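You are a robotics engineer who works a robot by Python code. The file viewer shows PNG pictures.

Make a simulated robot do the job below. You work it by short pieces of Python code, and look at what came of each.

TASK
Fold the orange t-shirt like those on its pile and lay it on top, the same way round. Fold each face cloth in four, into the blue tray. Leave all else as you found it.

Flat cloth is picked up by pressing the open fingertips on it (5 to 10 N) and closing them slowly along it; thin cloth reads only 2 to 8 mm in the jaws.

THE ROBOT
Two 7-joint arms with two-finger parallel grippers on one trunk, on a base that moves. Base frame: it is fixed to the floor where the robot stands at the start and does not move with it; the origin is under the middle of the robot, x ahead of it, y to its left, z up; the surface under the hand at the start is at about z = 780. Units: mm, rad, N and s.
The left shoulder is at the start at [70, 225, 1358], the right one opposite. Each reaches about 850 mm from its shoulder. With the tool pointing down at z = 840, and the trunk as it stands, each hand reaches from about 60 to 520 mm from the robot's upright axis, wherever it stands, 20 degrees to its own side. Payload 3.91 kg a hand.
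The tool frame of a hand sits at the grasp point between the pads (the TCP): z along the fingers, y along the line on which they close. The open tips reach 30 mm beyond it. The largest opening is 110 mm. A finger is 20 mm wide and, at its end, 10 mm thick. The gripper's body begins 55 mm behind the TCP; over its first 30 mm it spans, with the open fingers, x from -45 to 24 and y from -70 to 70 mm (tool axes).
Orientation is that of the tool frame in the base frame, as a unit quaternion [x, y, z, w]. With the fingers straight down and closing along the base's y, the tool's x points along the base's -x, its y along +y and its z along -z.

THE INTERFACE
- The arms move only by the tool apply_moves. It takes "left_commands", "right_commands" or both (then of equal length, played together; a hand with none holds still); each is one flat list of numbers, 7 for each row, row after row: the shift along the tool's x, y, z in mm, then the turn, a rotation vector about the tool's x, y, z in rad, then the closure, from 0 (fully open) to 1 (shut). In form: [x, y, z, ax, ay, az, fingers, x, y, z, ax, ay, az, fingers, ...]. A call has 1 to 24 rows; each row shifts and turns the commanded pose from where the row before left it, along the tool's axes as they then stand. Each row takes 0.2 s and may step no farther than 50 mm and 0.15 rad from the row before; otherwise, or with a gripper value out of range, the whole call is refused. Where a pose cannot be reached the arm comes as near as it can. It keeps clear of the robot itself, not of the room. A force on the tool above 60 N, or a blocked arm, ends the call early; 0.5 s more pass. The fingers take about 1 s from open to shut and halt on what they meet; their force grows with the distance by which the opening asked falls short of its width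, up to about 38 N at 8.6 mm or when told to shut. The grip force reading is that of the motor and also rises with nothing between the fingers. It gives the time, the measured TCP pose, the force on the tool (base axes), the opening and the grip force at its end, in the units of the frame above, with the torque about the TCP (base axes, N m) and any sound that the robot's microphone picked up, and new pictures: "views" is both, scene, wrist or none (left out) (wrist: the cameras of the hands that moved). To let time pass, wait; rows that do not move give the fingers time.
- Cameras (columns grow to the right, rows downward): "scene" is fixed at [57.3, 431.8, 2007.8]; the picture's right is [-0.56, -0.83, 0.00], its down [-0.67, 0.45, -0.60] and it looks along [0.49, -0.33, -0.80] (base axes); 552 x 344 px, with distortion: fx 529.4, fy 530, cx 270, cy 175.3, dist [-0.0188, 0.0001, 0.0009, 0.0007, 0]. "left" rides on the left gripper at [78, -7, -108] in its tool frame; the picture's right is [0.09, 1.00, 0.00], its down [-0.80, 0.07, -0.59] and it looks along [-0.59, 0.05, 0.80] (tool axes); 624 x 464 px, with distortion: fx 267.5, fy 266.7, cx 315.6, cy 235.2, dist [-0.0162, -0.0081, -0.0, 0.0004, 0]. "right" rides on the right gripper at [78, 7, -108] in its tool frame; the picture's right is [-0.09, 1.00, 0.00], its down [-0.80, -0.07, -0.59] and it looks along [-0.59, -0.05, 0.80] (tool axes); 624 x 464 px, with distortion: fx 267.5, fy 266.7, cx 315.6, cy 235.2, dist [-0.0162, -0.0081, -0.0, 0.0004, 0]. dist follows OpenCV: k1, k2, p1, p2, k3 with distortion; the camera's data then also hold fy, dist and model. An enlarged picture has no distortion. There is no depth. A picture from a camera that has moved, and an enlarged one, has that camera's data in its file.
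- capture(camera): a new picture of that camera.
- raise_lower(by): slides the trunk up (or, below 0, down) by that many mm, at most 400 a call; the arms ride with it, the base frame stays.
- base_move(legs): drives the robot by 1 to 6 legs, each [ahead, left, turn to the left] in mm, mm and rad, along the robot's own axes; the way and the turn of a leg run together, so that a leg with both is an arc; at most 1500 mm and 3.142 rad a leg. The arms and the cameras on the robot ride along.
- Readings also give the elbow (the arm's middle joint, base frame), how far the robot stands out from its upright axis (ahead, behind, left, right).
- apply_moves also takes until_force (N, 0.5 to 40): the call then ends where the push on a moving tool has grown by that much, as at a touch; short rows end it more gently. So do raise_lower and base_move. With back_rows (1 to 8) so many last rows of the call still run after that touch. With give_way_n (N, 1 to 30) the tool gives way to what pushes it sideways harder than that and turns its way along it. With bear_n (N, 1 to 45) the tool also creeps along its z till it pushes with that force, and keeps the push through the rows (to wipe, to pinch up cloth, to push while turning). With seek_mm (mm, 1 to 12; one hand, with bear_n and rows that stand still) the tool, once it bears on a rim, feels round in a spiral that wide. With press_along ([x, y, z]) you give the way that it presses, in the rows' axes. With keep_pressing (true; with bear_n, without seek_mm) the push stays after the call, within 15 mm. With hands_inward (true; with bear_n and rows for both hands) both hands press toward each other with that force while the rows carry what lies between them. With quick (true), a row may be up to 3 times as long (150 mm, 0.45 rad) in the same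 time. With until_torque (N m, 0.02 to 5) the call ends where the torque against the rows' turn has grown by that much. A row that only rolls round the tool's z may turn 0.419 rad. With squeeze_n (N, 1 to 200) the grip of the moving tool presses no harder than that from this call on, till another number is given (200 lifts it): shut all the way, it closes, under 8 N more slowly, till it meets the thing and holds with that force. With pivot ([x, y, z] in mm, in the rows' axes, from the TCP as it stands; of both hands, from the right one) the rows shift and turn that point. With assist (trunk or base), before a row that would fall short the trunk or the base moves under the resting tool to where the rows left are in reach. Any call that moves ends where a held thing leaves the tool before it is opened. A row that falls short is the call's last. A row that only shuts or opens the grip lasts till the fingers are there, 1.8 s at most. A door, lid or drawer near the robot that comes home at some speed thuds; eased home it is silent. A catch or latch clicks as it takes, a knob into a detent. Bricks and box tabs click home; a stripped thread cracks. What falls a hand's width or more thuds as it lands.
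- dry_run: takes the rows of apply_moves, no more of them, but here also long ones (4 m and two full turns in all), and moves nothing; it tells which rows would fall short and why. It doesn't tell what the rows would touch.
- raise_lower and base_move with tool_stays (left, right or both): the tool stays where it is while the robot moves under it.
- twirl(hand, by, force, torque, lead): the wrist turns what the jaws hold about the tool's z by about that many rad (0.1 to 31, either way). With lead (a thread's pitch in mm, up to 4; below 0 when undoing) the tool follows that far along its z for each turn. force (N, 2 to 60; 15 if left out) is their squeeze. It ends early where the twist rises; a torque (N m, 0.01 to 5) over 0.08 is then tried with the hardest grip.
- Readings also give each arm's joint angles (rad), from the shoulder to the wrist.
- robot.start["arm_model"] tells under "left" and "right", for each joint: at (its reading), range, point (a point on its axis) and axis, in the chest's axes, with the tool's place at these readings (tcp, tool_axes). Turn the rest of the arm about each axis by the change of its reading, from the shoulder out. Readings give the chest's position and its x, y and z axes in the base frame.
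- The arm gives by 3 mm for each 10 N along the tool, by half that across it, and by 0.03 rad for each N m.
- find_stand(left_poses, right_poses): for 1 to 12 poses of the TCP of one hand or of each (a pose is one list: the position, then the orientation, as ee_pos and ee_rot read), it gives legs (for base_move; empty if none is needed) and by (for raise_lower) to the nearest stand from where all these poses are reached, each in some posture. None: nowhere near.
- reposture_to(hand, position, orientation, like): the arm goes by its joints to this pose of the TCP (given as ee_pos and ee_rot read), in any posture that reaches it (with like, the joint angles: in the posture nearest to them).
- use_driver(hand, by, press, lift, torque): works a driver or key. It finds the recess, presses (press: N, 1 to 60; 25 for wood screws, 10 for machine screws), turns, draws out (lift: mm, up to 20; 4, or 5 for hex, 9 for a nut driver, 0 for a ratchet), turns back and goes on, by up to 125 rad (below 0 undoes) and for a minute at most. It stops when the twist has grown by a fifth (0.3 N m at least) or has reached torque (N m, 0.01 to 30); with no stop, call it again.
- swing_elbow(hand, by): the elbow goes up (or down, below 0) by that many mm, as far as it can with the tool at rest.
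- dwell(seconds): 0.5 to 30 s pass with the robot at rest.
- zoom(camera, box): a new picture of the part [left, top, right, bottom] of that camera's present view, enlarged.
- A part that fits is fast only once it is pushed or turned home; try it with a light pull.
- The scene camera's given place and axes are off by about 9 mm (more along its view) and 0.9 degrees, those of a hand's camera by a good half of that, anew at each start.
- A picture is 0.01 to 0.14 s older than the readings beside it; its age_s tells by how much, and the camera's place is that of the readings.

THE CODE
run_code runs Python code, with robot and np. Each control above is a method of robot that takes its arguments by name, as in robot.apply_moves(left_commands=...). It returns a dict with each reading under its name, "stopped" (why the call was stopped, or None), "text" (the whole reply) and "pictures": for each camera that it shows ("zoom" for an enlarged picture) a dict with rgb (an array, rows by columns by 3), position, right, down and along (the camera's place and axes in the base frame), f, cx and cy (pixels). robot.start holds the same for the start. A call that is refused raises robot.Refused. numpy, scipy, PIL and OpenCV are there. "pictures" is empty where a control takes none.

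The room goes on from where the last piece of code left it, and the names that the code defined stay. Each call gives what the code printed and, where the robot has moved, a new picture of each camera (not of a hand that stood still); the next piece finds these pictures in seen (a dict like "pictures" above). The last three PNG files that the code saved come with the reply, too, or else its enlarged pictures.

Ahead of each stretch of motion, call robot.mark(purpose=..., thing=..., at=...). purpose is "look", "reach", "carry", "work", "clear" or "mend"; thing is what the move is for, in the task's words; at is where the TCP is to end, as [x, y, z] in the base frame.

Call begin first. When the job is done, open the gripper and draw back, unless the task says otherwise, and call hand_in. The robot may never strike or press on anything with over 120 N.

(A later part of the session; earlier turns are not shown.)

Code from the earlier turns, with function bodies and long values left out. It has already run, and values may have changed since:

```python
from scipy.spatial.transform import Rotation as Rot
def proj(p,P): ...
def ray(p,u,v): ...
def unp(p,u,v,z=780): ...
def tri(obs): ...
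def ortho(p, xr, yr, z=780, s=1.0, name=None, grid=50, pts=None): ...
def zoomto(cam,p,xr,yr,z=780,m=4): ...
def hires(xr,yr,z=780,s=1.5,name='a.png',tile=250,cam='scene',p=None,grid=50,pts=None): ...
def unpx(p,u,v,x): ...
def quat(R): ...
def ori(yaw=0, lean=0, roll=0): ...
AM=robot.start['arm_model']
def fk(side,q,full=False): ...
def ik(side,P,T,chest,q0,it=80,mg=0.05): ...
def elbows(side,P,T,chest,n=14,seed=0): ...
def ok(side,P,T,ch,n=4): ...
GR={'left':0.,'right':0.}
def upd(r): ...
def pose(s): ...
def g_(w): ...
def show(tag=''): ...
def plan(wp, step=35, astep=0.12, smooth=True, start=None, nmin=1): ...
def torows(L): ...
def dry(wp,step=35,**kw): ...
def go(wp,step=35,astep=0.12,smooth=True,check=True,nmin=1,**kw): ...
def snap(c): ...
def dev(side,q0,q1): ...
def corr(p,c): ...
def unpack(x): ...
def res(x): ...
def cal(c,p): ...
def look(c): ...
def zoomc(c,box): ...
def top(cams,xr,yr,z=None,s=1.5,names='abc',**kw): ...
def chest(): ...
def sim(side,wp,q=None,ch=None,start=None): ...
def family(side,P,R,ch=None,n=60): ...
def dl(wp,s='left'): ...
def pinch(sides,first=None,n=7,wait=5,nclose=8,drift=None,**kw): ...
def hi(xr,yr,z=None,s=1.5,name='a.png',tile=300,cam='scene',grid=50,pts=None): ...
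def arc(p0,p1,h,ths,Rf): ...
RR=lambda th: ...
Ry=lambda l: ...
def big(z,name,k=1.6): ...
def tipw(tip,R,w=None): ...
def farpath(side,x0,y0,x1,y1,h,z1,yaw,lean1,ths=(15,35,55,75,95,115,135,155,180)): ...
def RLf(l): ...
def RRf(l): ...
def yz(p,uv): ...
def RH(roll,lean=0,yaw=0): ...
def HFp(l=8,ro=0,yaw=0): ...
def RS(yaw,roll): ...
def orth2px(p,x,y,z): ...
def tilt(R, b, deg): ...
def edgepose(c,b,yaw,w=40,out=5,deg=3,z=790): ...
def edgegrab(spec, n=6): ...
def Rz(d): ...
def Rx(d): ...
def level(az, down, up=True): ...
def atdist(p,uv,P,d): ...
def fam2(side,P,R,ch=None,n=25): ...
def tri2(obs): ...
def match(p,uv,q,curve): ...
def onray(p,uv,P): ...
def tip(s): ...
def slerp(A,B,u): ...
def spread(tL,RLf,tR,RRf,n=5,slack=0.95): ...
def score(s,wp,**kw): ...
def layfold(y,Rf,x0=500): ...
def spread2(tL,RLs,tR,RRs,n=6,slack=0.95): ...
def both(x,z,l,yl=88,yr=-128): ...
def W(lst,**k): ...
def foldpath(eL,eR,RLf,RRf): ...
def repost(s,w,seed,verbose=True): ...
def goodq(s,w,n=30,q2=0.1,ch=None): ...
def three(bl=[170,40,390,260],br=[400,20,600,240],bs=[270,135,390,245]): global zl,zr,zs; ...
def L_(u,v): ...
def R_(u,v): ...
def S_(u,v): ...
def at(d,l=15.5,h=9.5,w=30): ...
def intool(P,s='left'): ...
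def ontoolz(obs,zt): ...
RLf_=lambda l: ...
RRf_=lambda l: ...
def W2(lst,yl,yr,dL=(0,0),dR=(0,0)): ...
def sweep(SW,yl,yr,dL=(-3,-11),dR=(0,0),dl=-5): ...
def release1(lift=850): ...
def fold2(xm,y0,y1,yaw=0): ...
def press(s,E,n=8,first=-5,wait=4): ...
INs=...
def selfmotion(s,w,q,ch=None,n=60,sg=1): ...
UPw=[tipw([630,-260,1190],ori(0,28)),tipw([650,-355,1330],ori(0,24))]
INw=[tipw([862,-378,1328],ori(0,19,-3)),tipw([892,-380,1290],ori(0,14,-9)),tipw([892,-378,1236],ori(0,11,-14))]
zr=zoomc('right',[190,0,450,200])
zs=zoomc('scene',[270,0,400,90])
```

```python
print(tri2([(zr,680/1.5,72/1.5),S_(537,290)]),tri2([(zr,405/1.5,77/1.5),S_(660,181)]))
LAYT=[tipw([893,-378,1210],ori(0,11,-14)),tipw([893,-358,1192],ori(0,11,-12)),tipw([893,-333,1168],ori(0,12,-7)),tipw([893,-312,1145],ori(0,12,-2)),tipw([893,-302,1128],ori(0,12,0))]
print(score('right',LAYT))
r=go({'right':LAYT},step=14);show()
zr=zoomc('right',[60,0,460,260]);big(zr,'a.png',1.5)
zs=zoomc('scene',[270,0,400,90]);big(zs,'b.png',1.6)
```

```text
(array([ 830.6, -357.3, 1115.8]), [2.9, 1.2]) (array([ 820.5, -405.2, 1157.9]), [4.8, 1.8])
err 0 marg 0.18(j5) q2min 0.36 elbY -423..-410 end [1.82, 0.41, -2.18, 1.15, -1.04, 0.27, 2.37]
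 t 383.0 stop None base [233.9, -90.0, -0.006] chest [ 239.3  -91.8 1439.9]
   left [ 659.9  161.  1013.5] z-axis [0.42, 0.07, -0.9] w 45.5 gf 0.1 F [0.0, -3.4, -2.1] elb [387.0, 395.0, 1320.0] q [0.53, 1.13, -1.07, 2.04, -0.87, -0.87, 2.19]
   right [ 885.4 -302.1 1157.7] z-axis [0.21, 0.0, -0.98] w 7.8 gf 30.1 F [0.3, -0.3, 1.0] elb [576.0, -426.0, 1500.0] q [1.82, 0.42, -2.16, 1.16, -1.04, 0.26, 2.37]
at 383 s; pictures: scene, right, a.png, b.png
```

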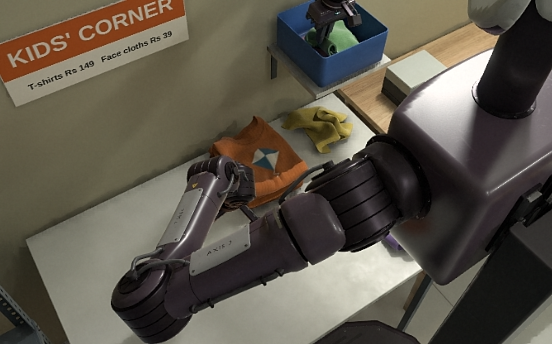

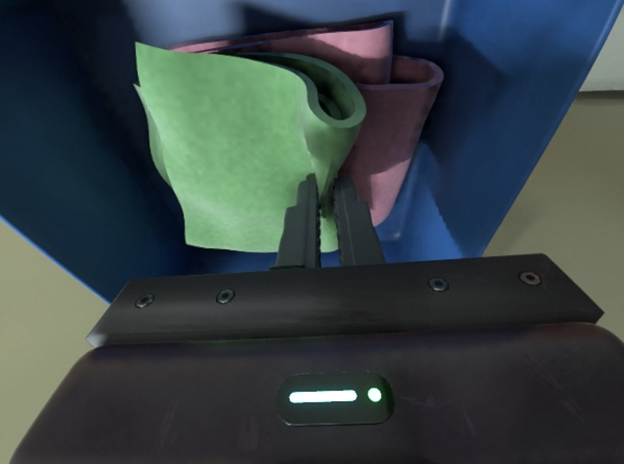

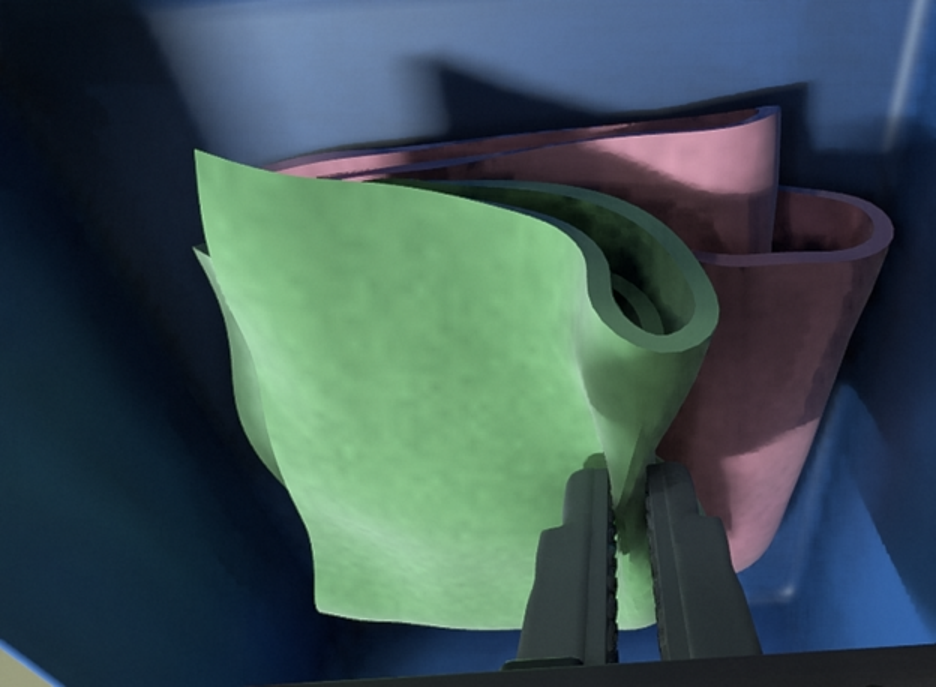

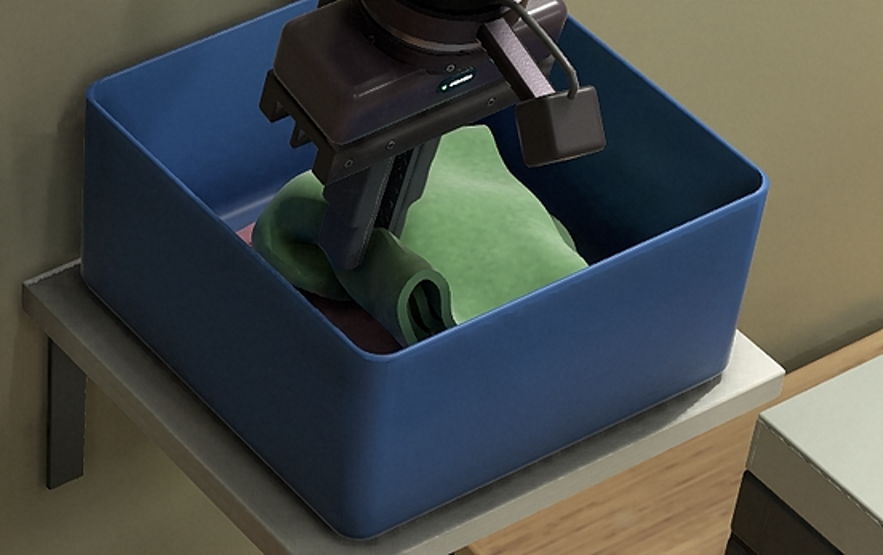

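```python
def trayout():
    t=tip('right');R=pose('right')[1]
    return {'right':[tipw(t+[0,1,0],R,10),tipw(t+[0,3,2],R,22),tipw(t+[0,3,8],R,34),tipw(t+[0,2,60],R,34),tipw([888,-303,1240],ori(0,14),34),tipw([875,-305,1285],ori(0,14),34)]}
wp=trayout()
robot.mark(purpose='clear',thing='green face cloth',at=[float(x) for x in wp['right'][-1][0]])
r=go(wp,step=20);show()
top(['right'],(780,1010),(-450,-210),z=1100,s=3,names='a',grid=50)
zs=zoomc('scene',[270,0,400,90]);big(zs,'b.png',1.6)
```

```text
t 385.3 stop None base [233.9, -90.0, -0.006] chest [ 238.6  -92.  1439.8]
   left [ 659.7  161.  1013.5] z-axis [0.42, 0.07, -0.9] w 45.5 gf 0.0 F [0.1, -3.1, -2.1] elb [387.0, 395.0, 1319.0] q [0.53, 1.13, -1.07, 2.04, -0.87, -0.87, 2.19]
   right [ 868. -305. 1315.] z-axis [0.24, -0.01, -0.97] w 33.8 gf 0.0 F [0.2, 0.0, 0.0] elb [542.0, -440.0, 1574.0] q [2.12, 0.47, -2.09, 1.26, -1.29, 0.36, 2.34]
at 385 s; pictures: scene, right, a.png, b.png
```

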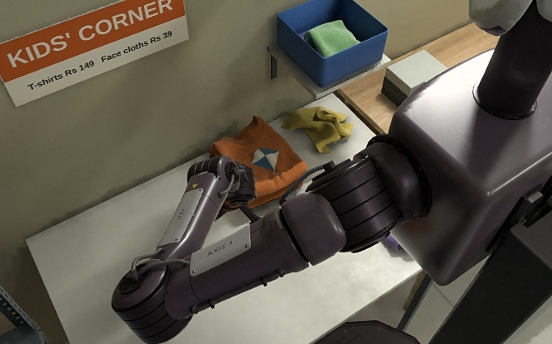

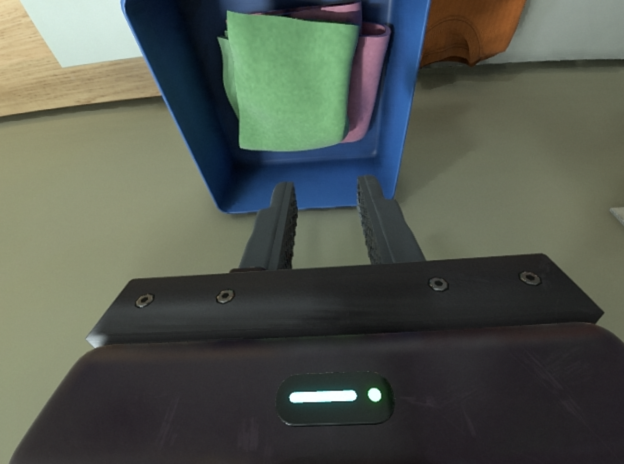

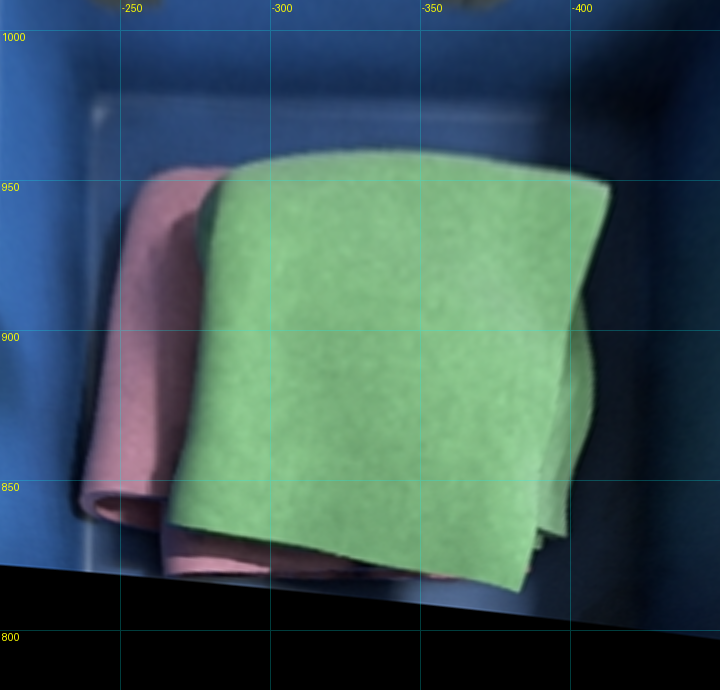

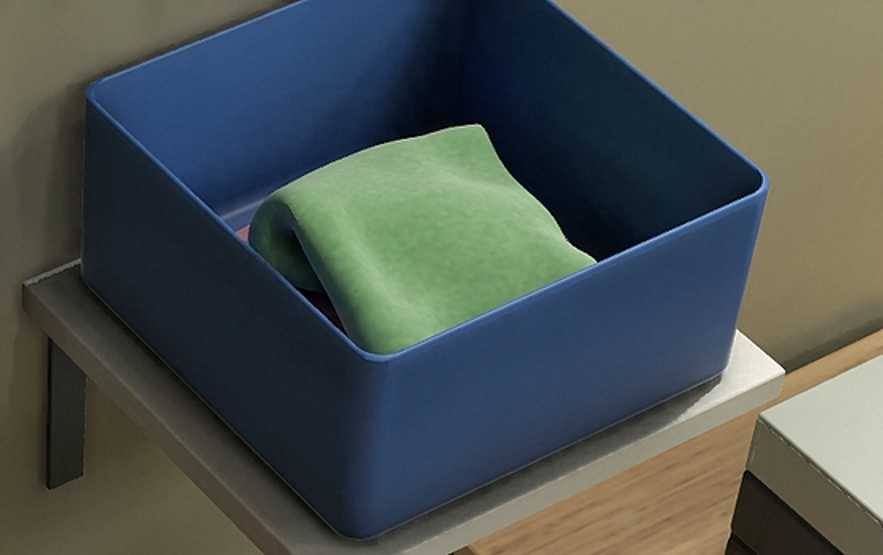

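```python
zr=zoomc('right',[200,0,410,160]);big(zr,'a.png',1.5)
pr=look('right')
print(tri2([S_(481,125),(pr,240,147)]))
cur=[(340,143),(320,147),(300,150),(280,151),(260,150),(240,147)]
for q in ((420,136),(350,152),(300,176),(270,193)): print(q,match(zs,S_(*q)[1:],pr,cur))
cur=[(358,25),(354,50),(350,80),(347,110),(344,135),(338,143)]
for q in ((293,215),(310,270),(340,325)): print('nose',q,match(zs,S_(*q)[1:],pr,cur))
cur=[(228,12),(228,40),(233,70),(238,105),(240,147)]
for q in ((505,170),(550,220),(595,260)): print('edge',q,match(zs,S_(*q)[1:],pr,cur))
```

```text
(array([ 937.3, -409.3, 1112.6]), [4.1, 2.6])
(420, 136) (array([ 950.4, -389.5, 1105.3]), 0.1)
(350, 152) (array([ 950.1, -349. , 1114.1]), 0.30000000000000004)
(300, 176) (array([ 951.8, -323.2, 1111.1]), 0.1)
(270, 193) (array([ 951.1, -306.4, 1109.8]), 0.1)
nose (293, 215) (array([ 904.9, -281.8, 1139.1]), 0.2)
nose (310, 270) (array([ 886.3, -277.8, 1124.8]), 0.2)
nose (340, 325) (array([ 858.2, -273.1, 1117.3]), 0.2)
edge (505, 170) (array([ 901.5, -397. , 1114.9]), 0.4)
edge (550, 220) (array([ 861.7, -388.5, 1118.1]), 0.30000000000000004)
edge (595, 260) (array([ 822.9, -379.4, 1127. ]), 0.2)
at 385 s; pictures: a.png
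```

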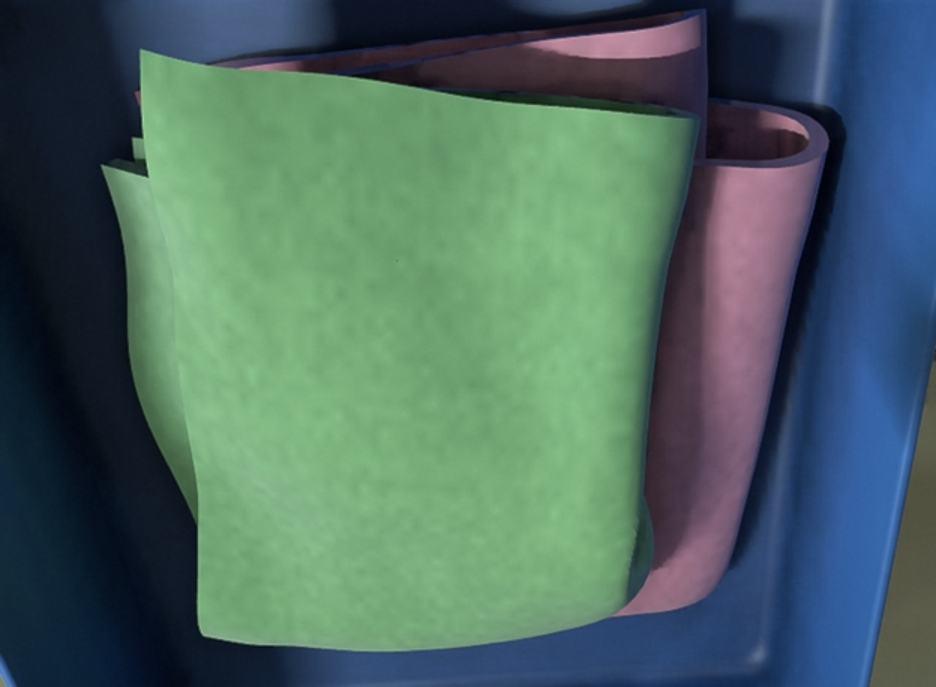

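```python
robot.mark(purpose='reach',thing='purple face cloth',at=[460,-270,900])
r=upd(robot.base_move(legs=[[-135,0,0]]))
wD=[tipw([660,-270,1200],ori(0,24),40),tipw([600,-210,1030],ori(0,28),40)]
print(score('right',wD))
q=sim('right',wD)[-1][1];o=selfmotion('right',wD[-1],q,sg=-1);print([(int(a[1][2]),np.round(a[0][[2,4,5,6]],1).tolist()) for a in o[::6]])
show()
```

```text
err 0 marg 0.14(j7) q2min 0.46 elbY -498..-436 end [1.68, 0.5, -2.21, 1.89, -0.85, -0.55, 2.86]
[(1447, [-2.2, -0.9, -0.6, 2.8]), (1390, [-1.9, -1.0, -0.7, 2.7]), (1335, [-1.5, -1.1, -0.8, 2.5]), (1284, [-1.2, -1.2, -0.9, 2.4]), (1235, [-0.9, -1.3, -1.1, 2.2]), (1192, [-0.6, -1.3, -1.2, 1.9]), (1166, [-0.4, -1.1, -1.3, 1.6]), (1155, [-0.4, -0.8, -1.4, 1.2]), (1150, [-0.4, -0.4, -1.4, 0.9]), (1147, [-0.4, -0.1, -1.4, 0.6])]
 t 387.2 stop None base [95.2, -93.1, 0.0] chest [  99.4  -91.3 1439.8]
   left [ 520.4  163.2 1014.2] z-axis [0.42, 0.07, -0.9] w 45.5 gf 0.0 F [-0.2, -1.9, -2.5] elb [249.0, 396.0, 1319.0] q [0.53, 1.12, -1.07, 2.04, -0.87, -0.87, 2.19]
   right [ 730.9 -302.3 1316.4] z-axis [0.24, 0.0, -0.97] w 33.8 gf 0.0 F [-2.5, -0.4, 1.1] elb [407.0, -439.0, 1574.0] q [2.11, 0.47, -2.09, 1.25, -1.29, 0.37, 2.33]
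at 387 s; pictures: scene, right, left
```

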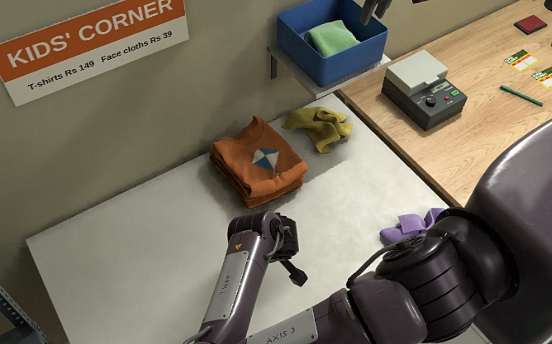

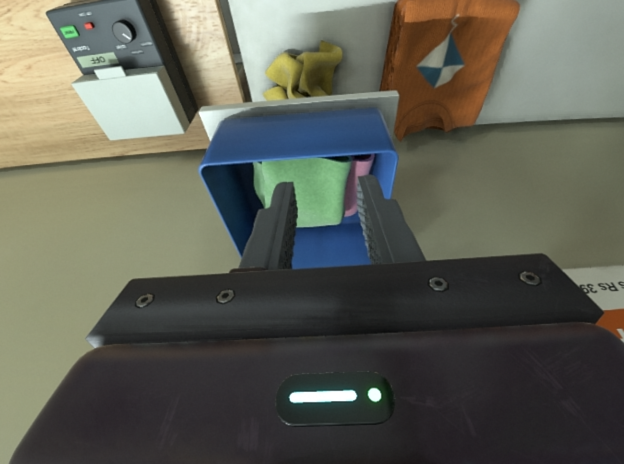

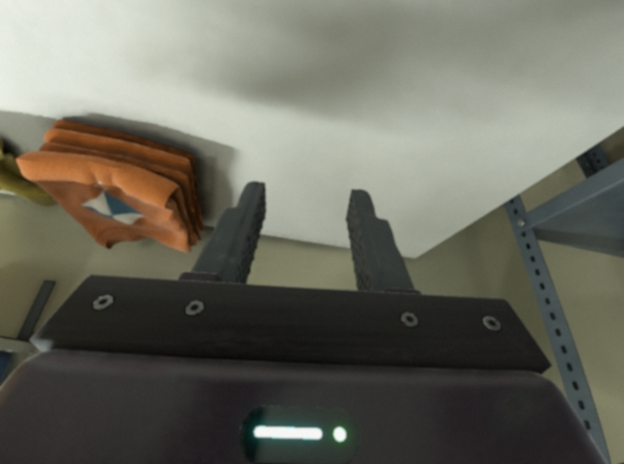

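```python
r=go({'right':wD},step=45)
r=upd(robot.swing_elbow(hand='right',by=-295));show()
r=upd(robot.raise_lower(by=-62))
wp={'right':[tipw([465,-255,915],ori(0,8),40)]}
print(score('right',wp['right']))
r=go(wp,step=40);show()
top(['right'],(340,540),(-450,-190),z=800,s=3.2,names='a',grid=25)
hi((340,540),(-450,-190),z=800,s=3.2,name='b.png',grid=25)
```

```text
t 391.8 stop None base [95.5, -93.1, -0.002] chest [ 101.1  -90.7 1440.7]
   left [ 521.9  163.5 1013.2] z-axis [0.42, 0.07, -0.9] w 45.5 gf 0.0 F [-1.0, -2.6, -3.6] elb [249.0, 395.0, 1320.0] q [0.53, 1.12, -1.07, 2.04, -0.87, -0.87, 2.18]
   right [ 587.  -208.9 1055.2] z-axis [0.46, -0.0, -0.89] w 38.0 gf 0.0 F [-0.7, -0.5, 0.3] elb [233.0, -407.0, 1161.0] q [0.17, 0.33, -0.4, 1.88, -0.95, -1.37, 1.44]
err 0 marg 0.21(j2) q2min -0.19 elbY -406..-262 end [-0.23, -0.19, 0.14, 2.01, -1.26, -1.71, 1.05]
 t 394.4 stop None base [95.5, -93.1, 0.0] chest [  99.7  -90.6 1377.7]
   left [521.9 163.3 951.6] z-axis [0.42, 0.07, -0.9] w 45.5 gf 0.1 F [-1.1, -0.6, -3.3] elb [250.0, 395.0, 1256.0] q [0.52, 1.12, -1.06, 2.03, -0.88, -0.87, 2.19]
   right [ 459.9 -256.6  944.3] z-axis [0.14, -0.0, -0.99] w 38.0 gf 0.1 F [-1.2, 0.7, 0.1] elb [110.0, -274.0, 1086.0] q [-0.26, -0.15, 0.11, 2.04, -1.12, -1.68, 0.96]
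at 394 s; pictures: scene, right, left, a.png, b.png
```

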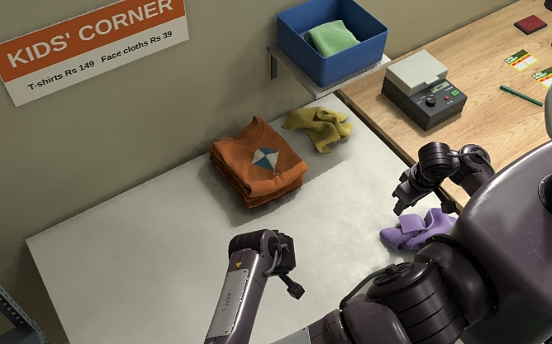

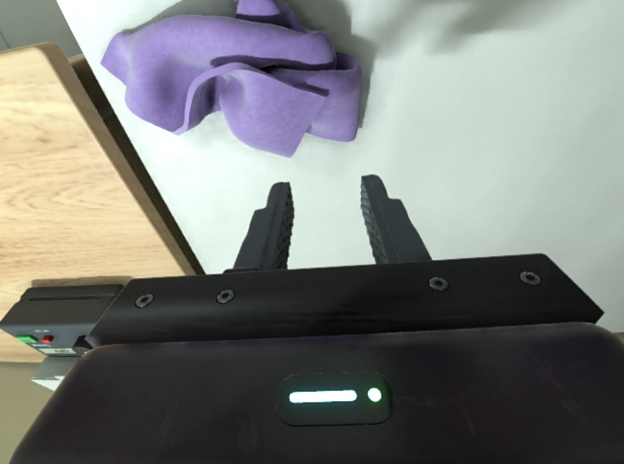

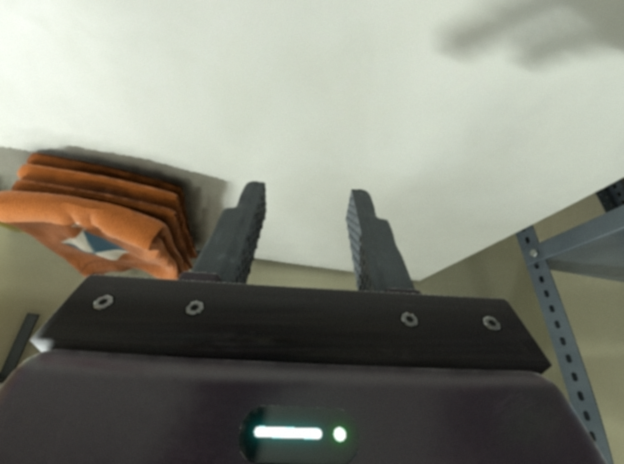

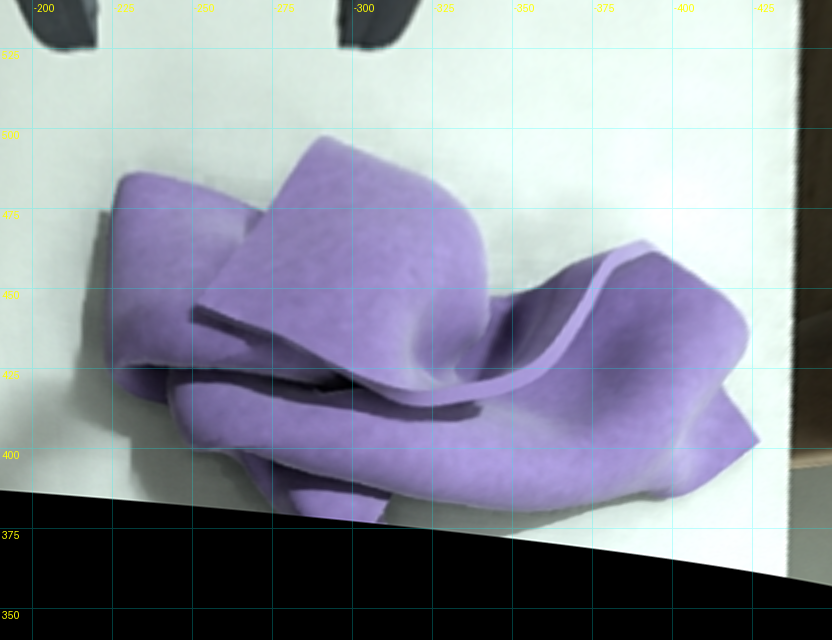

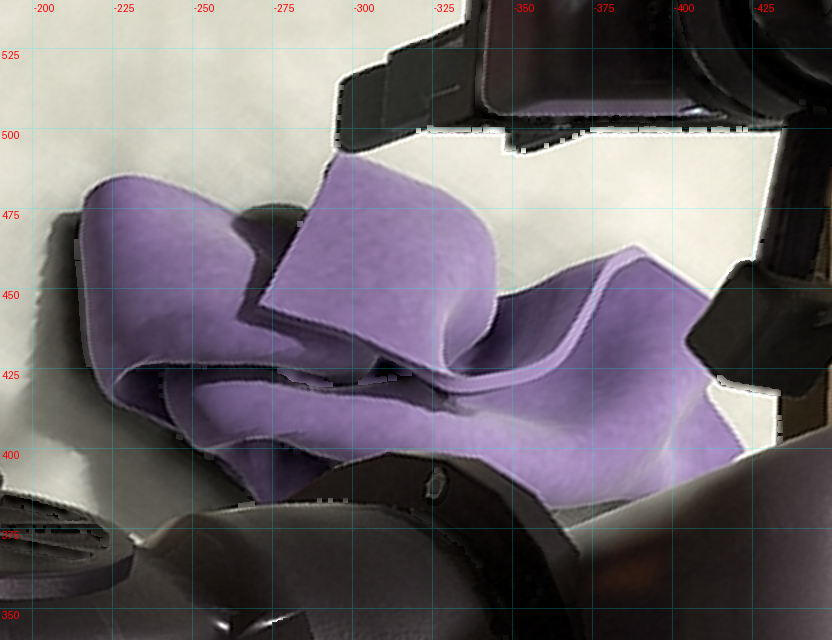

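```python
zr=zoomc('right',[190,20,390,170]);big(zr,'a.png',1.5)
zs=zoomc('scene',[375,200,455,255]);big(zs,'b.png',1.6)
```

```text
at 394 s; pictures: a.png, b.png
```

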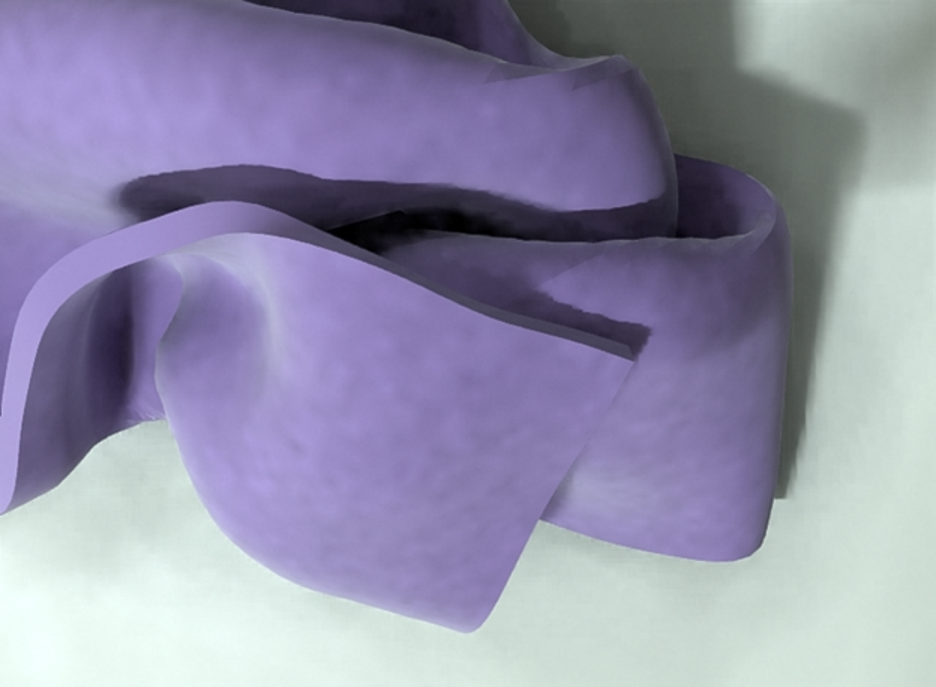

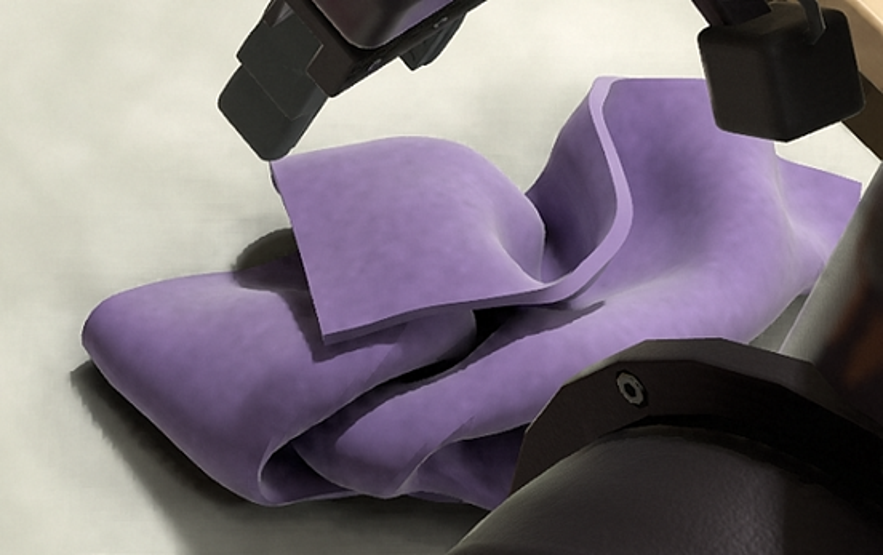

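```python
R5=lambda u,v:(zr,u/1.5,v/1.5)
print('corner',tri2([R5(635,361),S_(322,335)]),'shadow',tri2([R5(650,328),S_(314,360)]))
cur=[S_(*q)[1:] for q in ((322,335),(305,280),(288,215),(272,170))]
for q in ((595,425),(545,510),(490,615)): print('edge1',match(zr,R5(*q)[1:],zs,cur))
cur=[S_(*q)[1:] for q in ((322,335),(380,320),(430,303),(490,293),(545,283))]
for q in ((560,336),(480,315),(380,267),(260,233)): print('edge2',match(zr,R5(*q)[1:],zs,cur))
cur=[S_(*q)[1:] for q in ((275,450),(320,415),(370,380),(420,362),(470,345))]
for q in ((720,238),(620,241),(500,236)): print('roll edge',match(zr,R5(*q)[1:],zs,cur))
```

```text
corner (array([ 434.9, -251.6,  833. ]), [2.9, 1.6]) shadow (array([ 432.4, -248.7,  826.3]), [1.5, 0.9])
edge1 (array([ 446. , -259. ,  829.8]), 0.4)
edge1 (array([ 461.8, -269.5,  825.8]), 1.1)
edge1 (array([ 483.7, -283.1,  819.7]), 3.2)
edge2 (array([ 431.5, -263.5,  830.5]), 0.4)
edge2 (array([ 425.7, -275.5,  836.1]), 0.2)
edge2 (array([ 416.1, -288.4,  844. ]), 0.8)
edge2 (array([ 411.4, -305.8,  839.3]), 2.1)
roll edge (array([ 425.5, -235.1,  803.4]), 2.7)
roll edge (array([ 420.5, -252.7,  823.1]), 0.1)
roll edge (array([ 418.7, -272. ,  820.3]), 0.4)
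at 394 s; pictures: none, as the robot has not moved
```

```python
bb=np.array([.3,-.954,0]);cP=np.array([435,-251.6,0.]);Rg=ori(17,4,0)
ctr=cP+bb*7
wp={'right':[tipw([ctr[0]+3,ctr[1],860],Rg,34),tipw([ctr[0],ctr[1],836],Rg,34),tipw([ctr[0],ctr[1],819],Rg,34)]}
print(score('right',wp['right']))
robot.mark(purpose='reach',thing='purple face cloth',at=[float(x) for x in wp['right'][-1][0]])
r=go(wp,step=16);show()
zr=zoomc('right',[230,100,410,240]);big(zr,'a.png',1.5)
zs=zoomc('scene',[375,200,455,255]);big(zs,'b.png',1.6)
```

```text
err 0 marg 0.25(j5) q2min -0.14 elbY -391..-276 end [-0.22, 0.26, -0.18, 1.78, -1.04, -1.32, 0.97]
 t 396.3 stop None base [95.6, -93.1, 0.0] chest [ 100.8  -91.3 1377.6]
   left [522.5 163.1 951.4] z-axis [0.42, 0.07, -0.9] w 45.5 gf 0.0 F [-1.6, -1.3, -2.7] elb [249.0, 395.0, 1256.0] q [0.52, 1.12, -1.06, 2.04, -0.88, -0.87, 2.19]
   right [ 436.7 -258.5  848.5] z-axis [0.07, 0.02, -1.0] w 33.8 gf 0.0 F [0.2, 1.5, 3.5] elb [119.0, -388.0, 1090.0] q [-0.23, 0.25, -0.17, 1.79, -1.01, -1.33, 0.94]
at 396 s; pictures: scene, right, a.png, b.png
```

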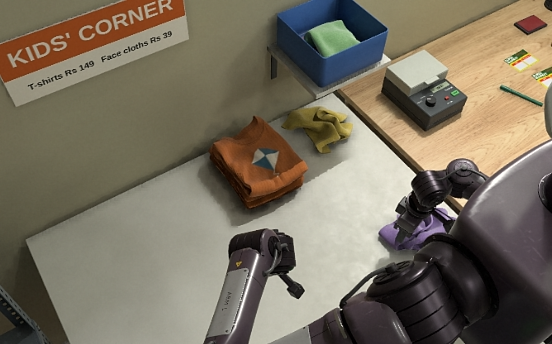

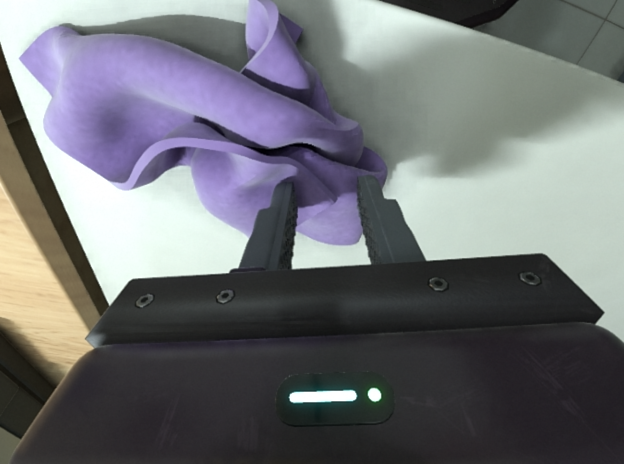

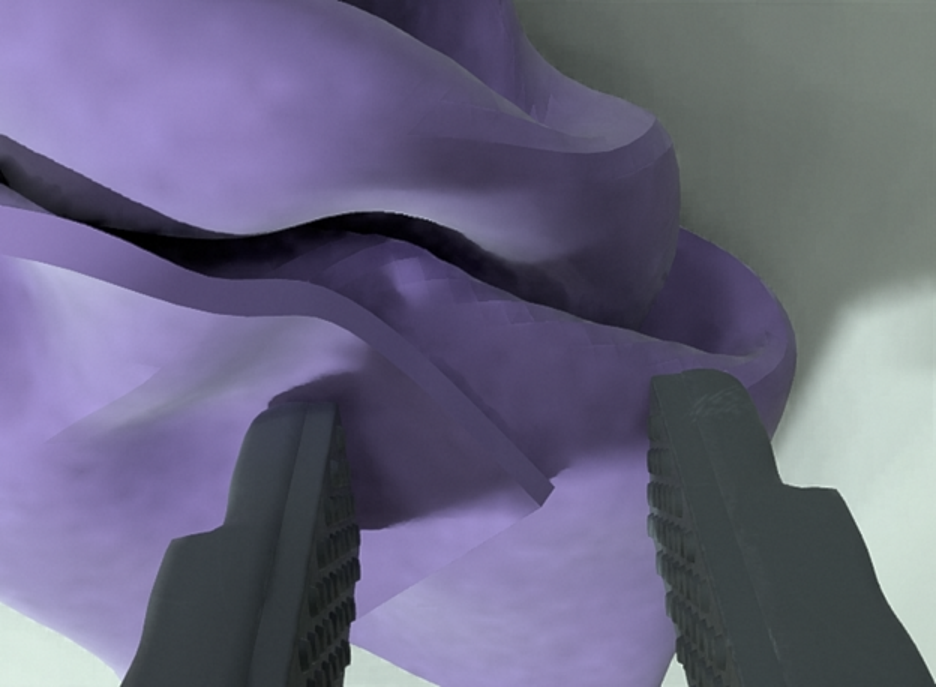

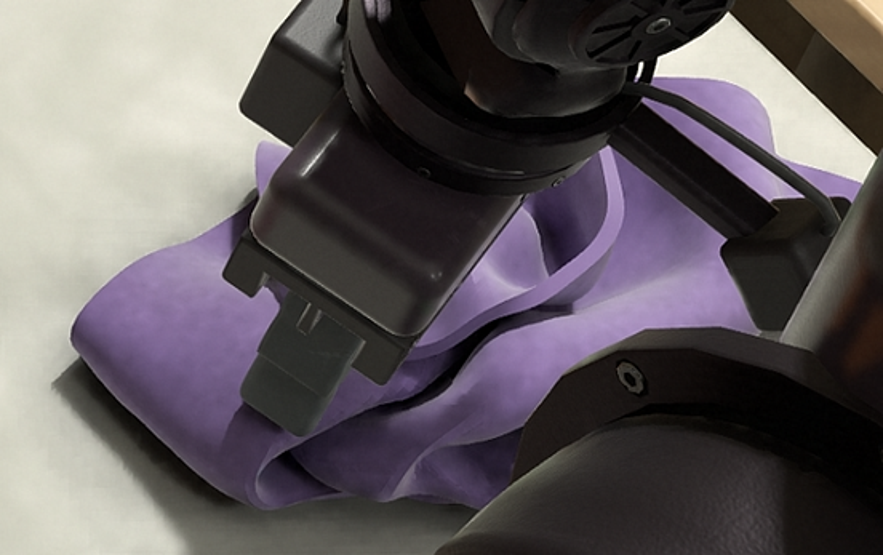

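```python
R=pose('right')[1];g0=GR['right'];dd=R.T@(bb*14)/5;dz=R.T@np.array([0,0,-3.])
rows=list(dz)+[0,0,0,g0]
for i in range(5): rows+=list(dd)+[0,0,0,g0+(1-g0)*(i+1)/5]
rows+=[0,0,0,0,0,0,1]*2
r=upd(robot.apply_moves(right_commands=[float(x) for x in rows]));GR['right']=1.;show()
zr=zoomc('right',[250,110,400,230]);big(zr,'a.png',1.5)
```

```text
t 398.0 stop None base [95.6, -93.1, 0.0] chest [ 100.6  -91.2 1377.6]
   left [522.4 163.1 951.3] z-axis [0.42, 0.07, -0.9] w 45.5 gf 0.1 F [-1.5, -1.2, -2.6] elb [249.0, 395.0, 1256.0] q [0.52, 1.12, -1.06, 2.03, -0.88, -0.87, 2.19]
   right [ 440.5 -271.6  845.8] z-axis [0.07, 0.02, -1.0] w 7.8 gf 12.5 F [-0.8, 1.8, 0.8] elb [120.0, -390.0, 1090.0] q [-0.23, 0.25, -0.13, 1.77, -1.03, -1.31, 0.92]
at 398 s; pictures: scene, right, a.png
```

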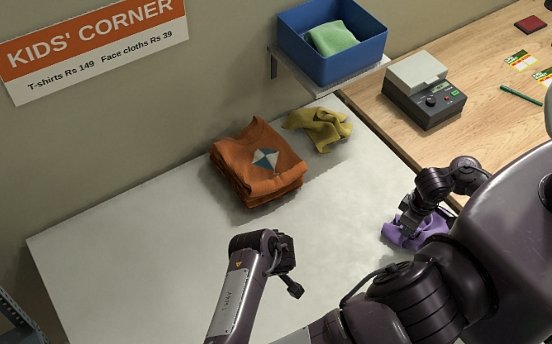

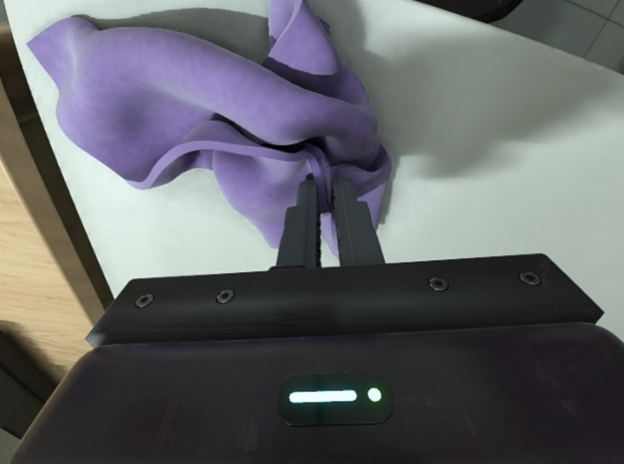

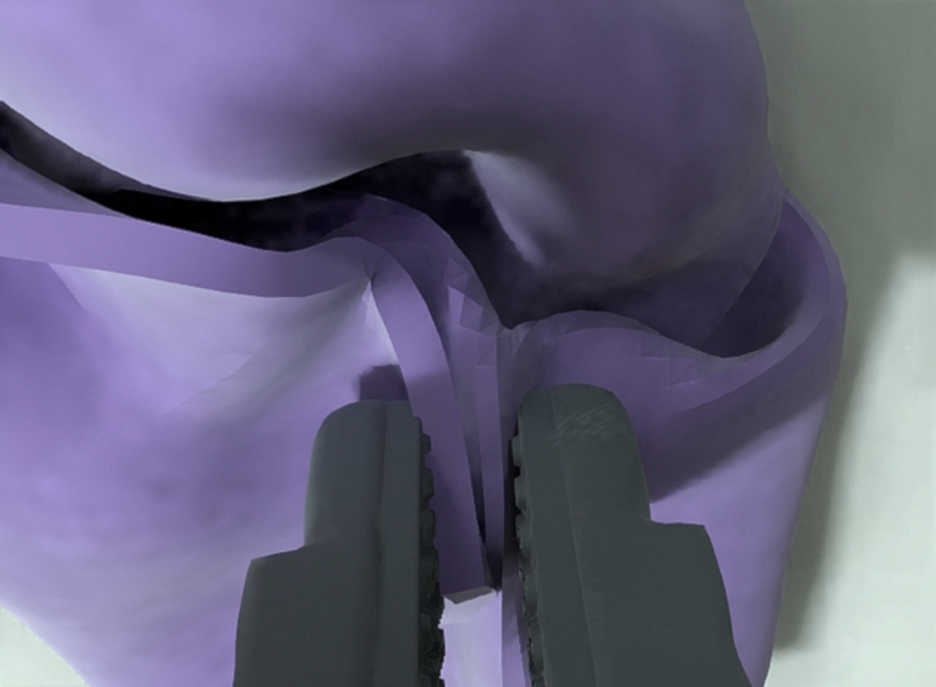

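```python
t=tip('right');R=pose('right')[1]
robot.mark(purpose='mend',thing='purple face cloth',at=[440,-268,853])
wp={'right':[tipw(t-bb*3,R,14),tipw(t-bb*8,R,24),tipw(t-bb*10+[0,0,6],R,28)]}
r=go(wp,step=3.5,smooth=False);show()
zr=zoomc('right',[250,110,400,230]);big(zr,'a.png',1.5)
zs=zoomc('scene',[380,212,428,245]);big(zs,'b.png',1.6)
```

```text
t 399.5 stop None base [95.6, -93.1, 0.0] chest [ 100.6  -91.1 1377.6]
   left [522.4 163.2 951.3] z-axis [0.42, 0.07, -0.9] w 45.5 gf 0.0 F [-1.5, -1.2, -2.8] elb [249.0, 395.0, 1256.0] q [0.52, 1.12, -1.06, 2.03, -0.88, -0.87, 2.19]
   right [ 437.4 -261.9  851.5] z-axis [0.07, 0.02, -1.0] w 27.8 gf 0.1 F [-0.7, 1.9, -1.3] elb [117.0, -386.0, 1089.0] q [-0.24, 0.24, -0.15, 1.8, -1.02, -1.34, 0.94]
at 399 s; pictures: scene, right, a.png, b.png
```

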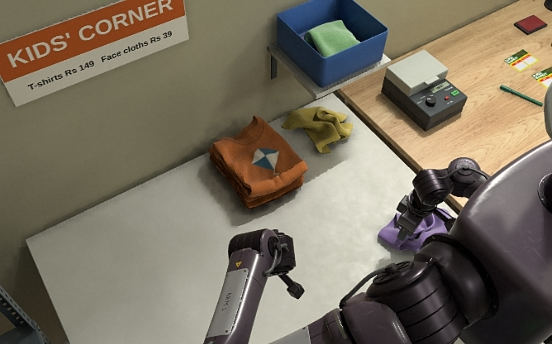

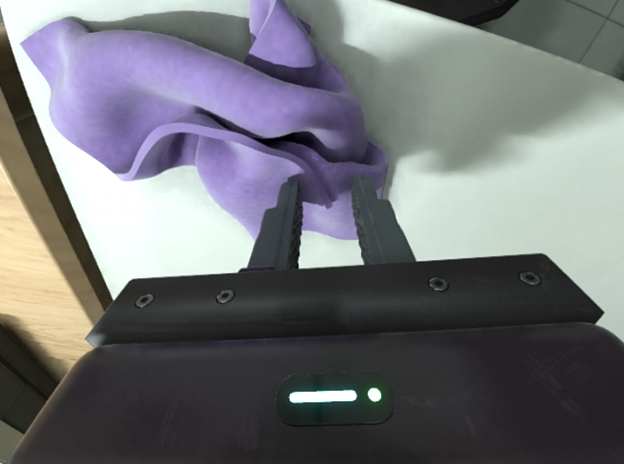

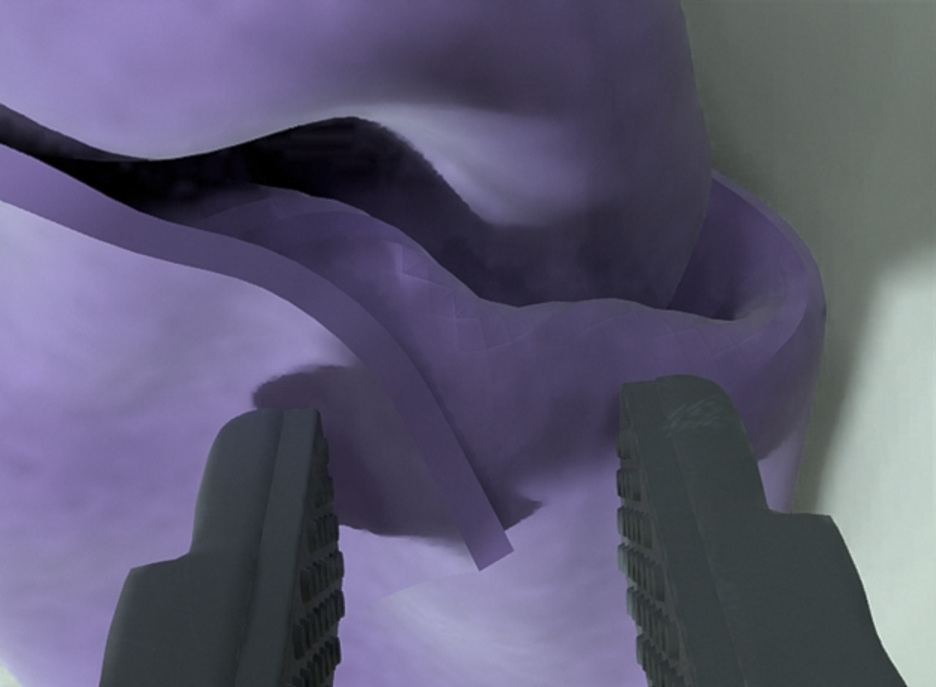

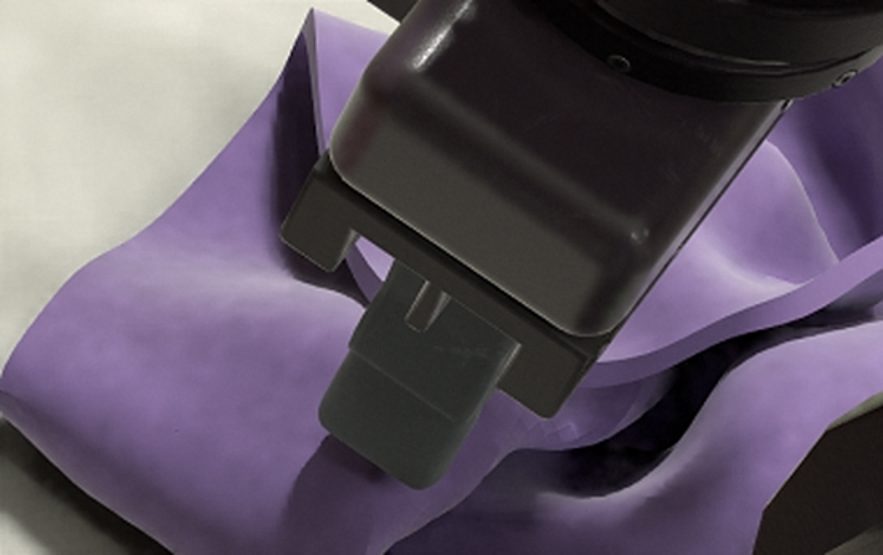

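```python
R=pose('right')[1];g0=GR['right'];dd=R.T@(bb*6)/4;dz=R.T@np.array([0,0,2.])
rows=list(dz)+[0,0,0,g0]
for i in range(4): rows+=list(dd)+[0,0,0,g0+(1-g0)*(i+1)/4]
rows+=[0,0,0,0,0,0,1]*2
r=upd(robot.apply_moves(right_commands=[float(x) for x in rows]));GR['right']=1.;show()
zr=zoomc('right',[250,110,400,230]);big(zr,'a.png',1.5)
```

```text
t 400.9 stop None base [95.6, -93.1, 0.0] chest [ 100.6  -91.2 1377.6]
   left [522.4 163.1 951.4] z-axis [0.42, 0.07, -0.9] w 45.5 gf 0.0 F [-1.4, -1.1, -2.7] elb [249.0, 395.0, 1256.0] q [0.52, 1.12, -1.06, 2.03, -0.88, -0.87, 2.19]
   right [ 439.5 -267.7  853.6] z-axis [0.07, 0.02, -1.0] w 2.3 gf 29.1 F [-2.0, 3.1, -1.0] elb [116.0, -382.0, 1089.0] q [-0.24, 0.23, -0.11, 1.8, -1.05, -1.34, 0.93]
at 401 s; pictures: scene, right, a.png
```

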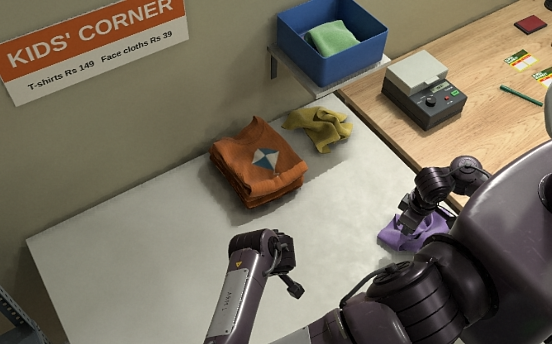

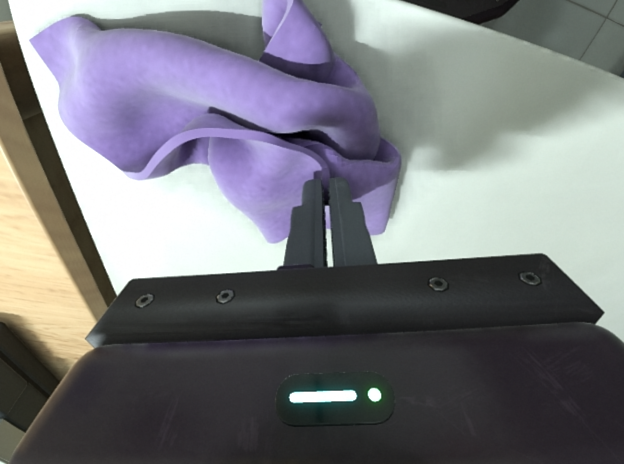

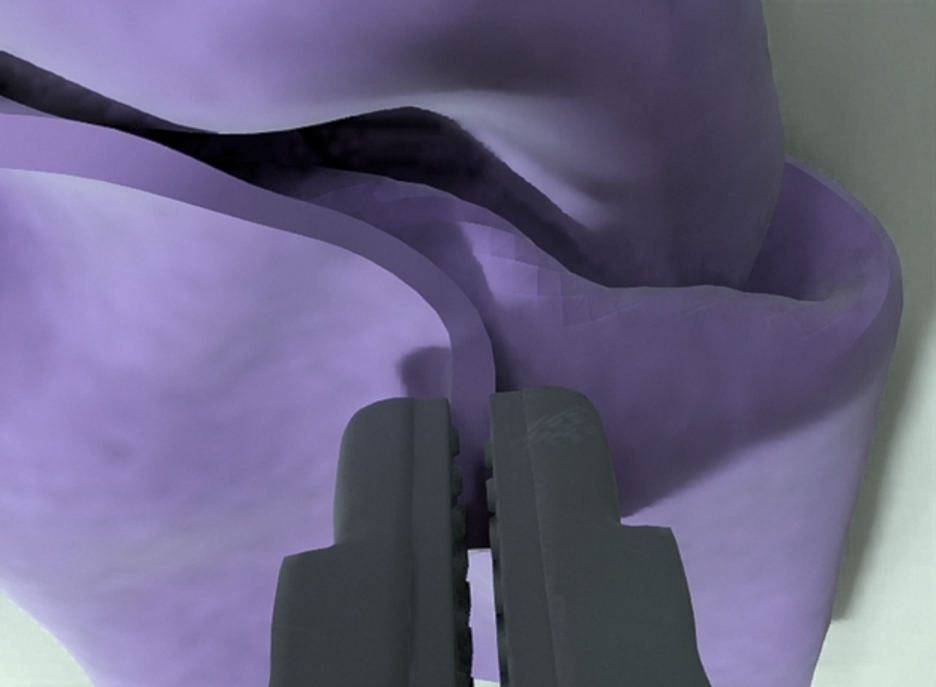

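```python
H=[tipw([445,-258,870],ori(15,6)),tipw([495,-215,950],ori(10,16)),tipw([550,-165,1040],ori(5,30))]
print(score('right',H))
robot.mark(purpose='work',thing='purple face cloth',at=[570,-125,1150])
r=go({'right':H},step=28);show()
```

```text
err 0 marg 0.25(j5) q2min -0.10 elbY -381..-287 end [0.0, 0.0, -0.27, 2.13, -1.1, -1.67, 1.25]
 t 403.5 stop None base [95.6, -93.1, 0.0] chest [ 100.9  -90.5 1377.6]
   left [522.2 163.5 951.4] z-axis [0.42, 0.07, -0.9] w 45.5 gf 0.2 F [-0.8, -3.6, -2.1] elb [249.0, 395.0, 1256.0] q [0.52, 1.12, -1.06, 2.04, -0.88, -0.87, 2.19]
   right [ 534.3 -165.3 1065.8] z-axis [0.5, 0.05, -0.87] w 2.3 gf 28.6 F [-2.1, -2.2, 0.5] elb [182.0, -320.0, 1078.0] q [-0.01, 0.03, -0.28, 2.15, -1.04, -1.66, 1.21]
at 404 s; pictures: scene, right
```

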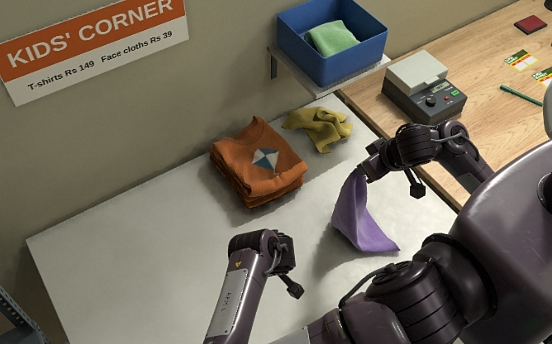

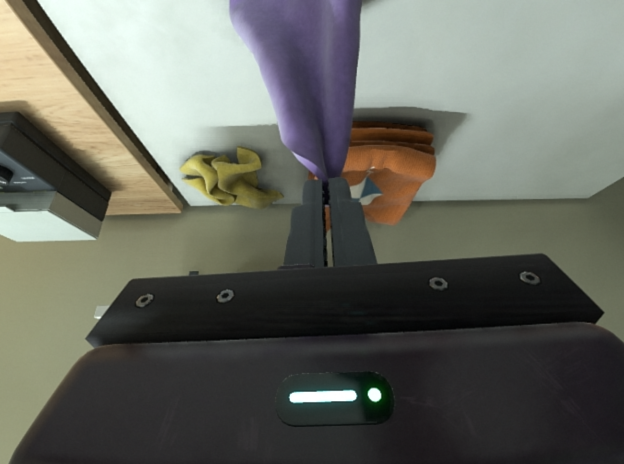

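```python
zr=zoomc('right',[170,0,470,230]);big(zr,'a.png',1.4)
zs=zoomc('scene',[300,140,440,260]);big(zs,'b.png',1.6)
```

```text
at 405 s; pictures: a.png, b.png
```

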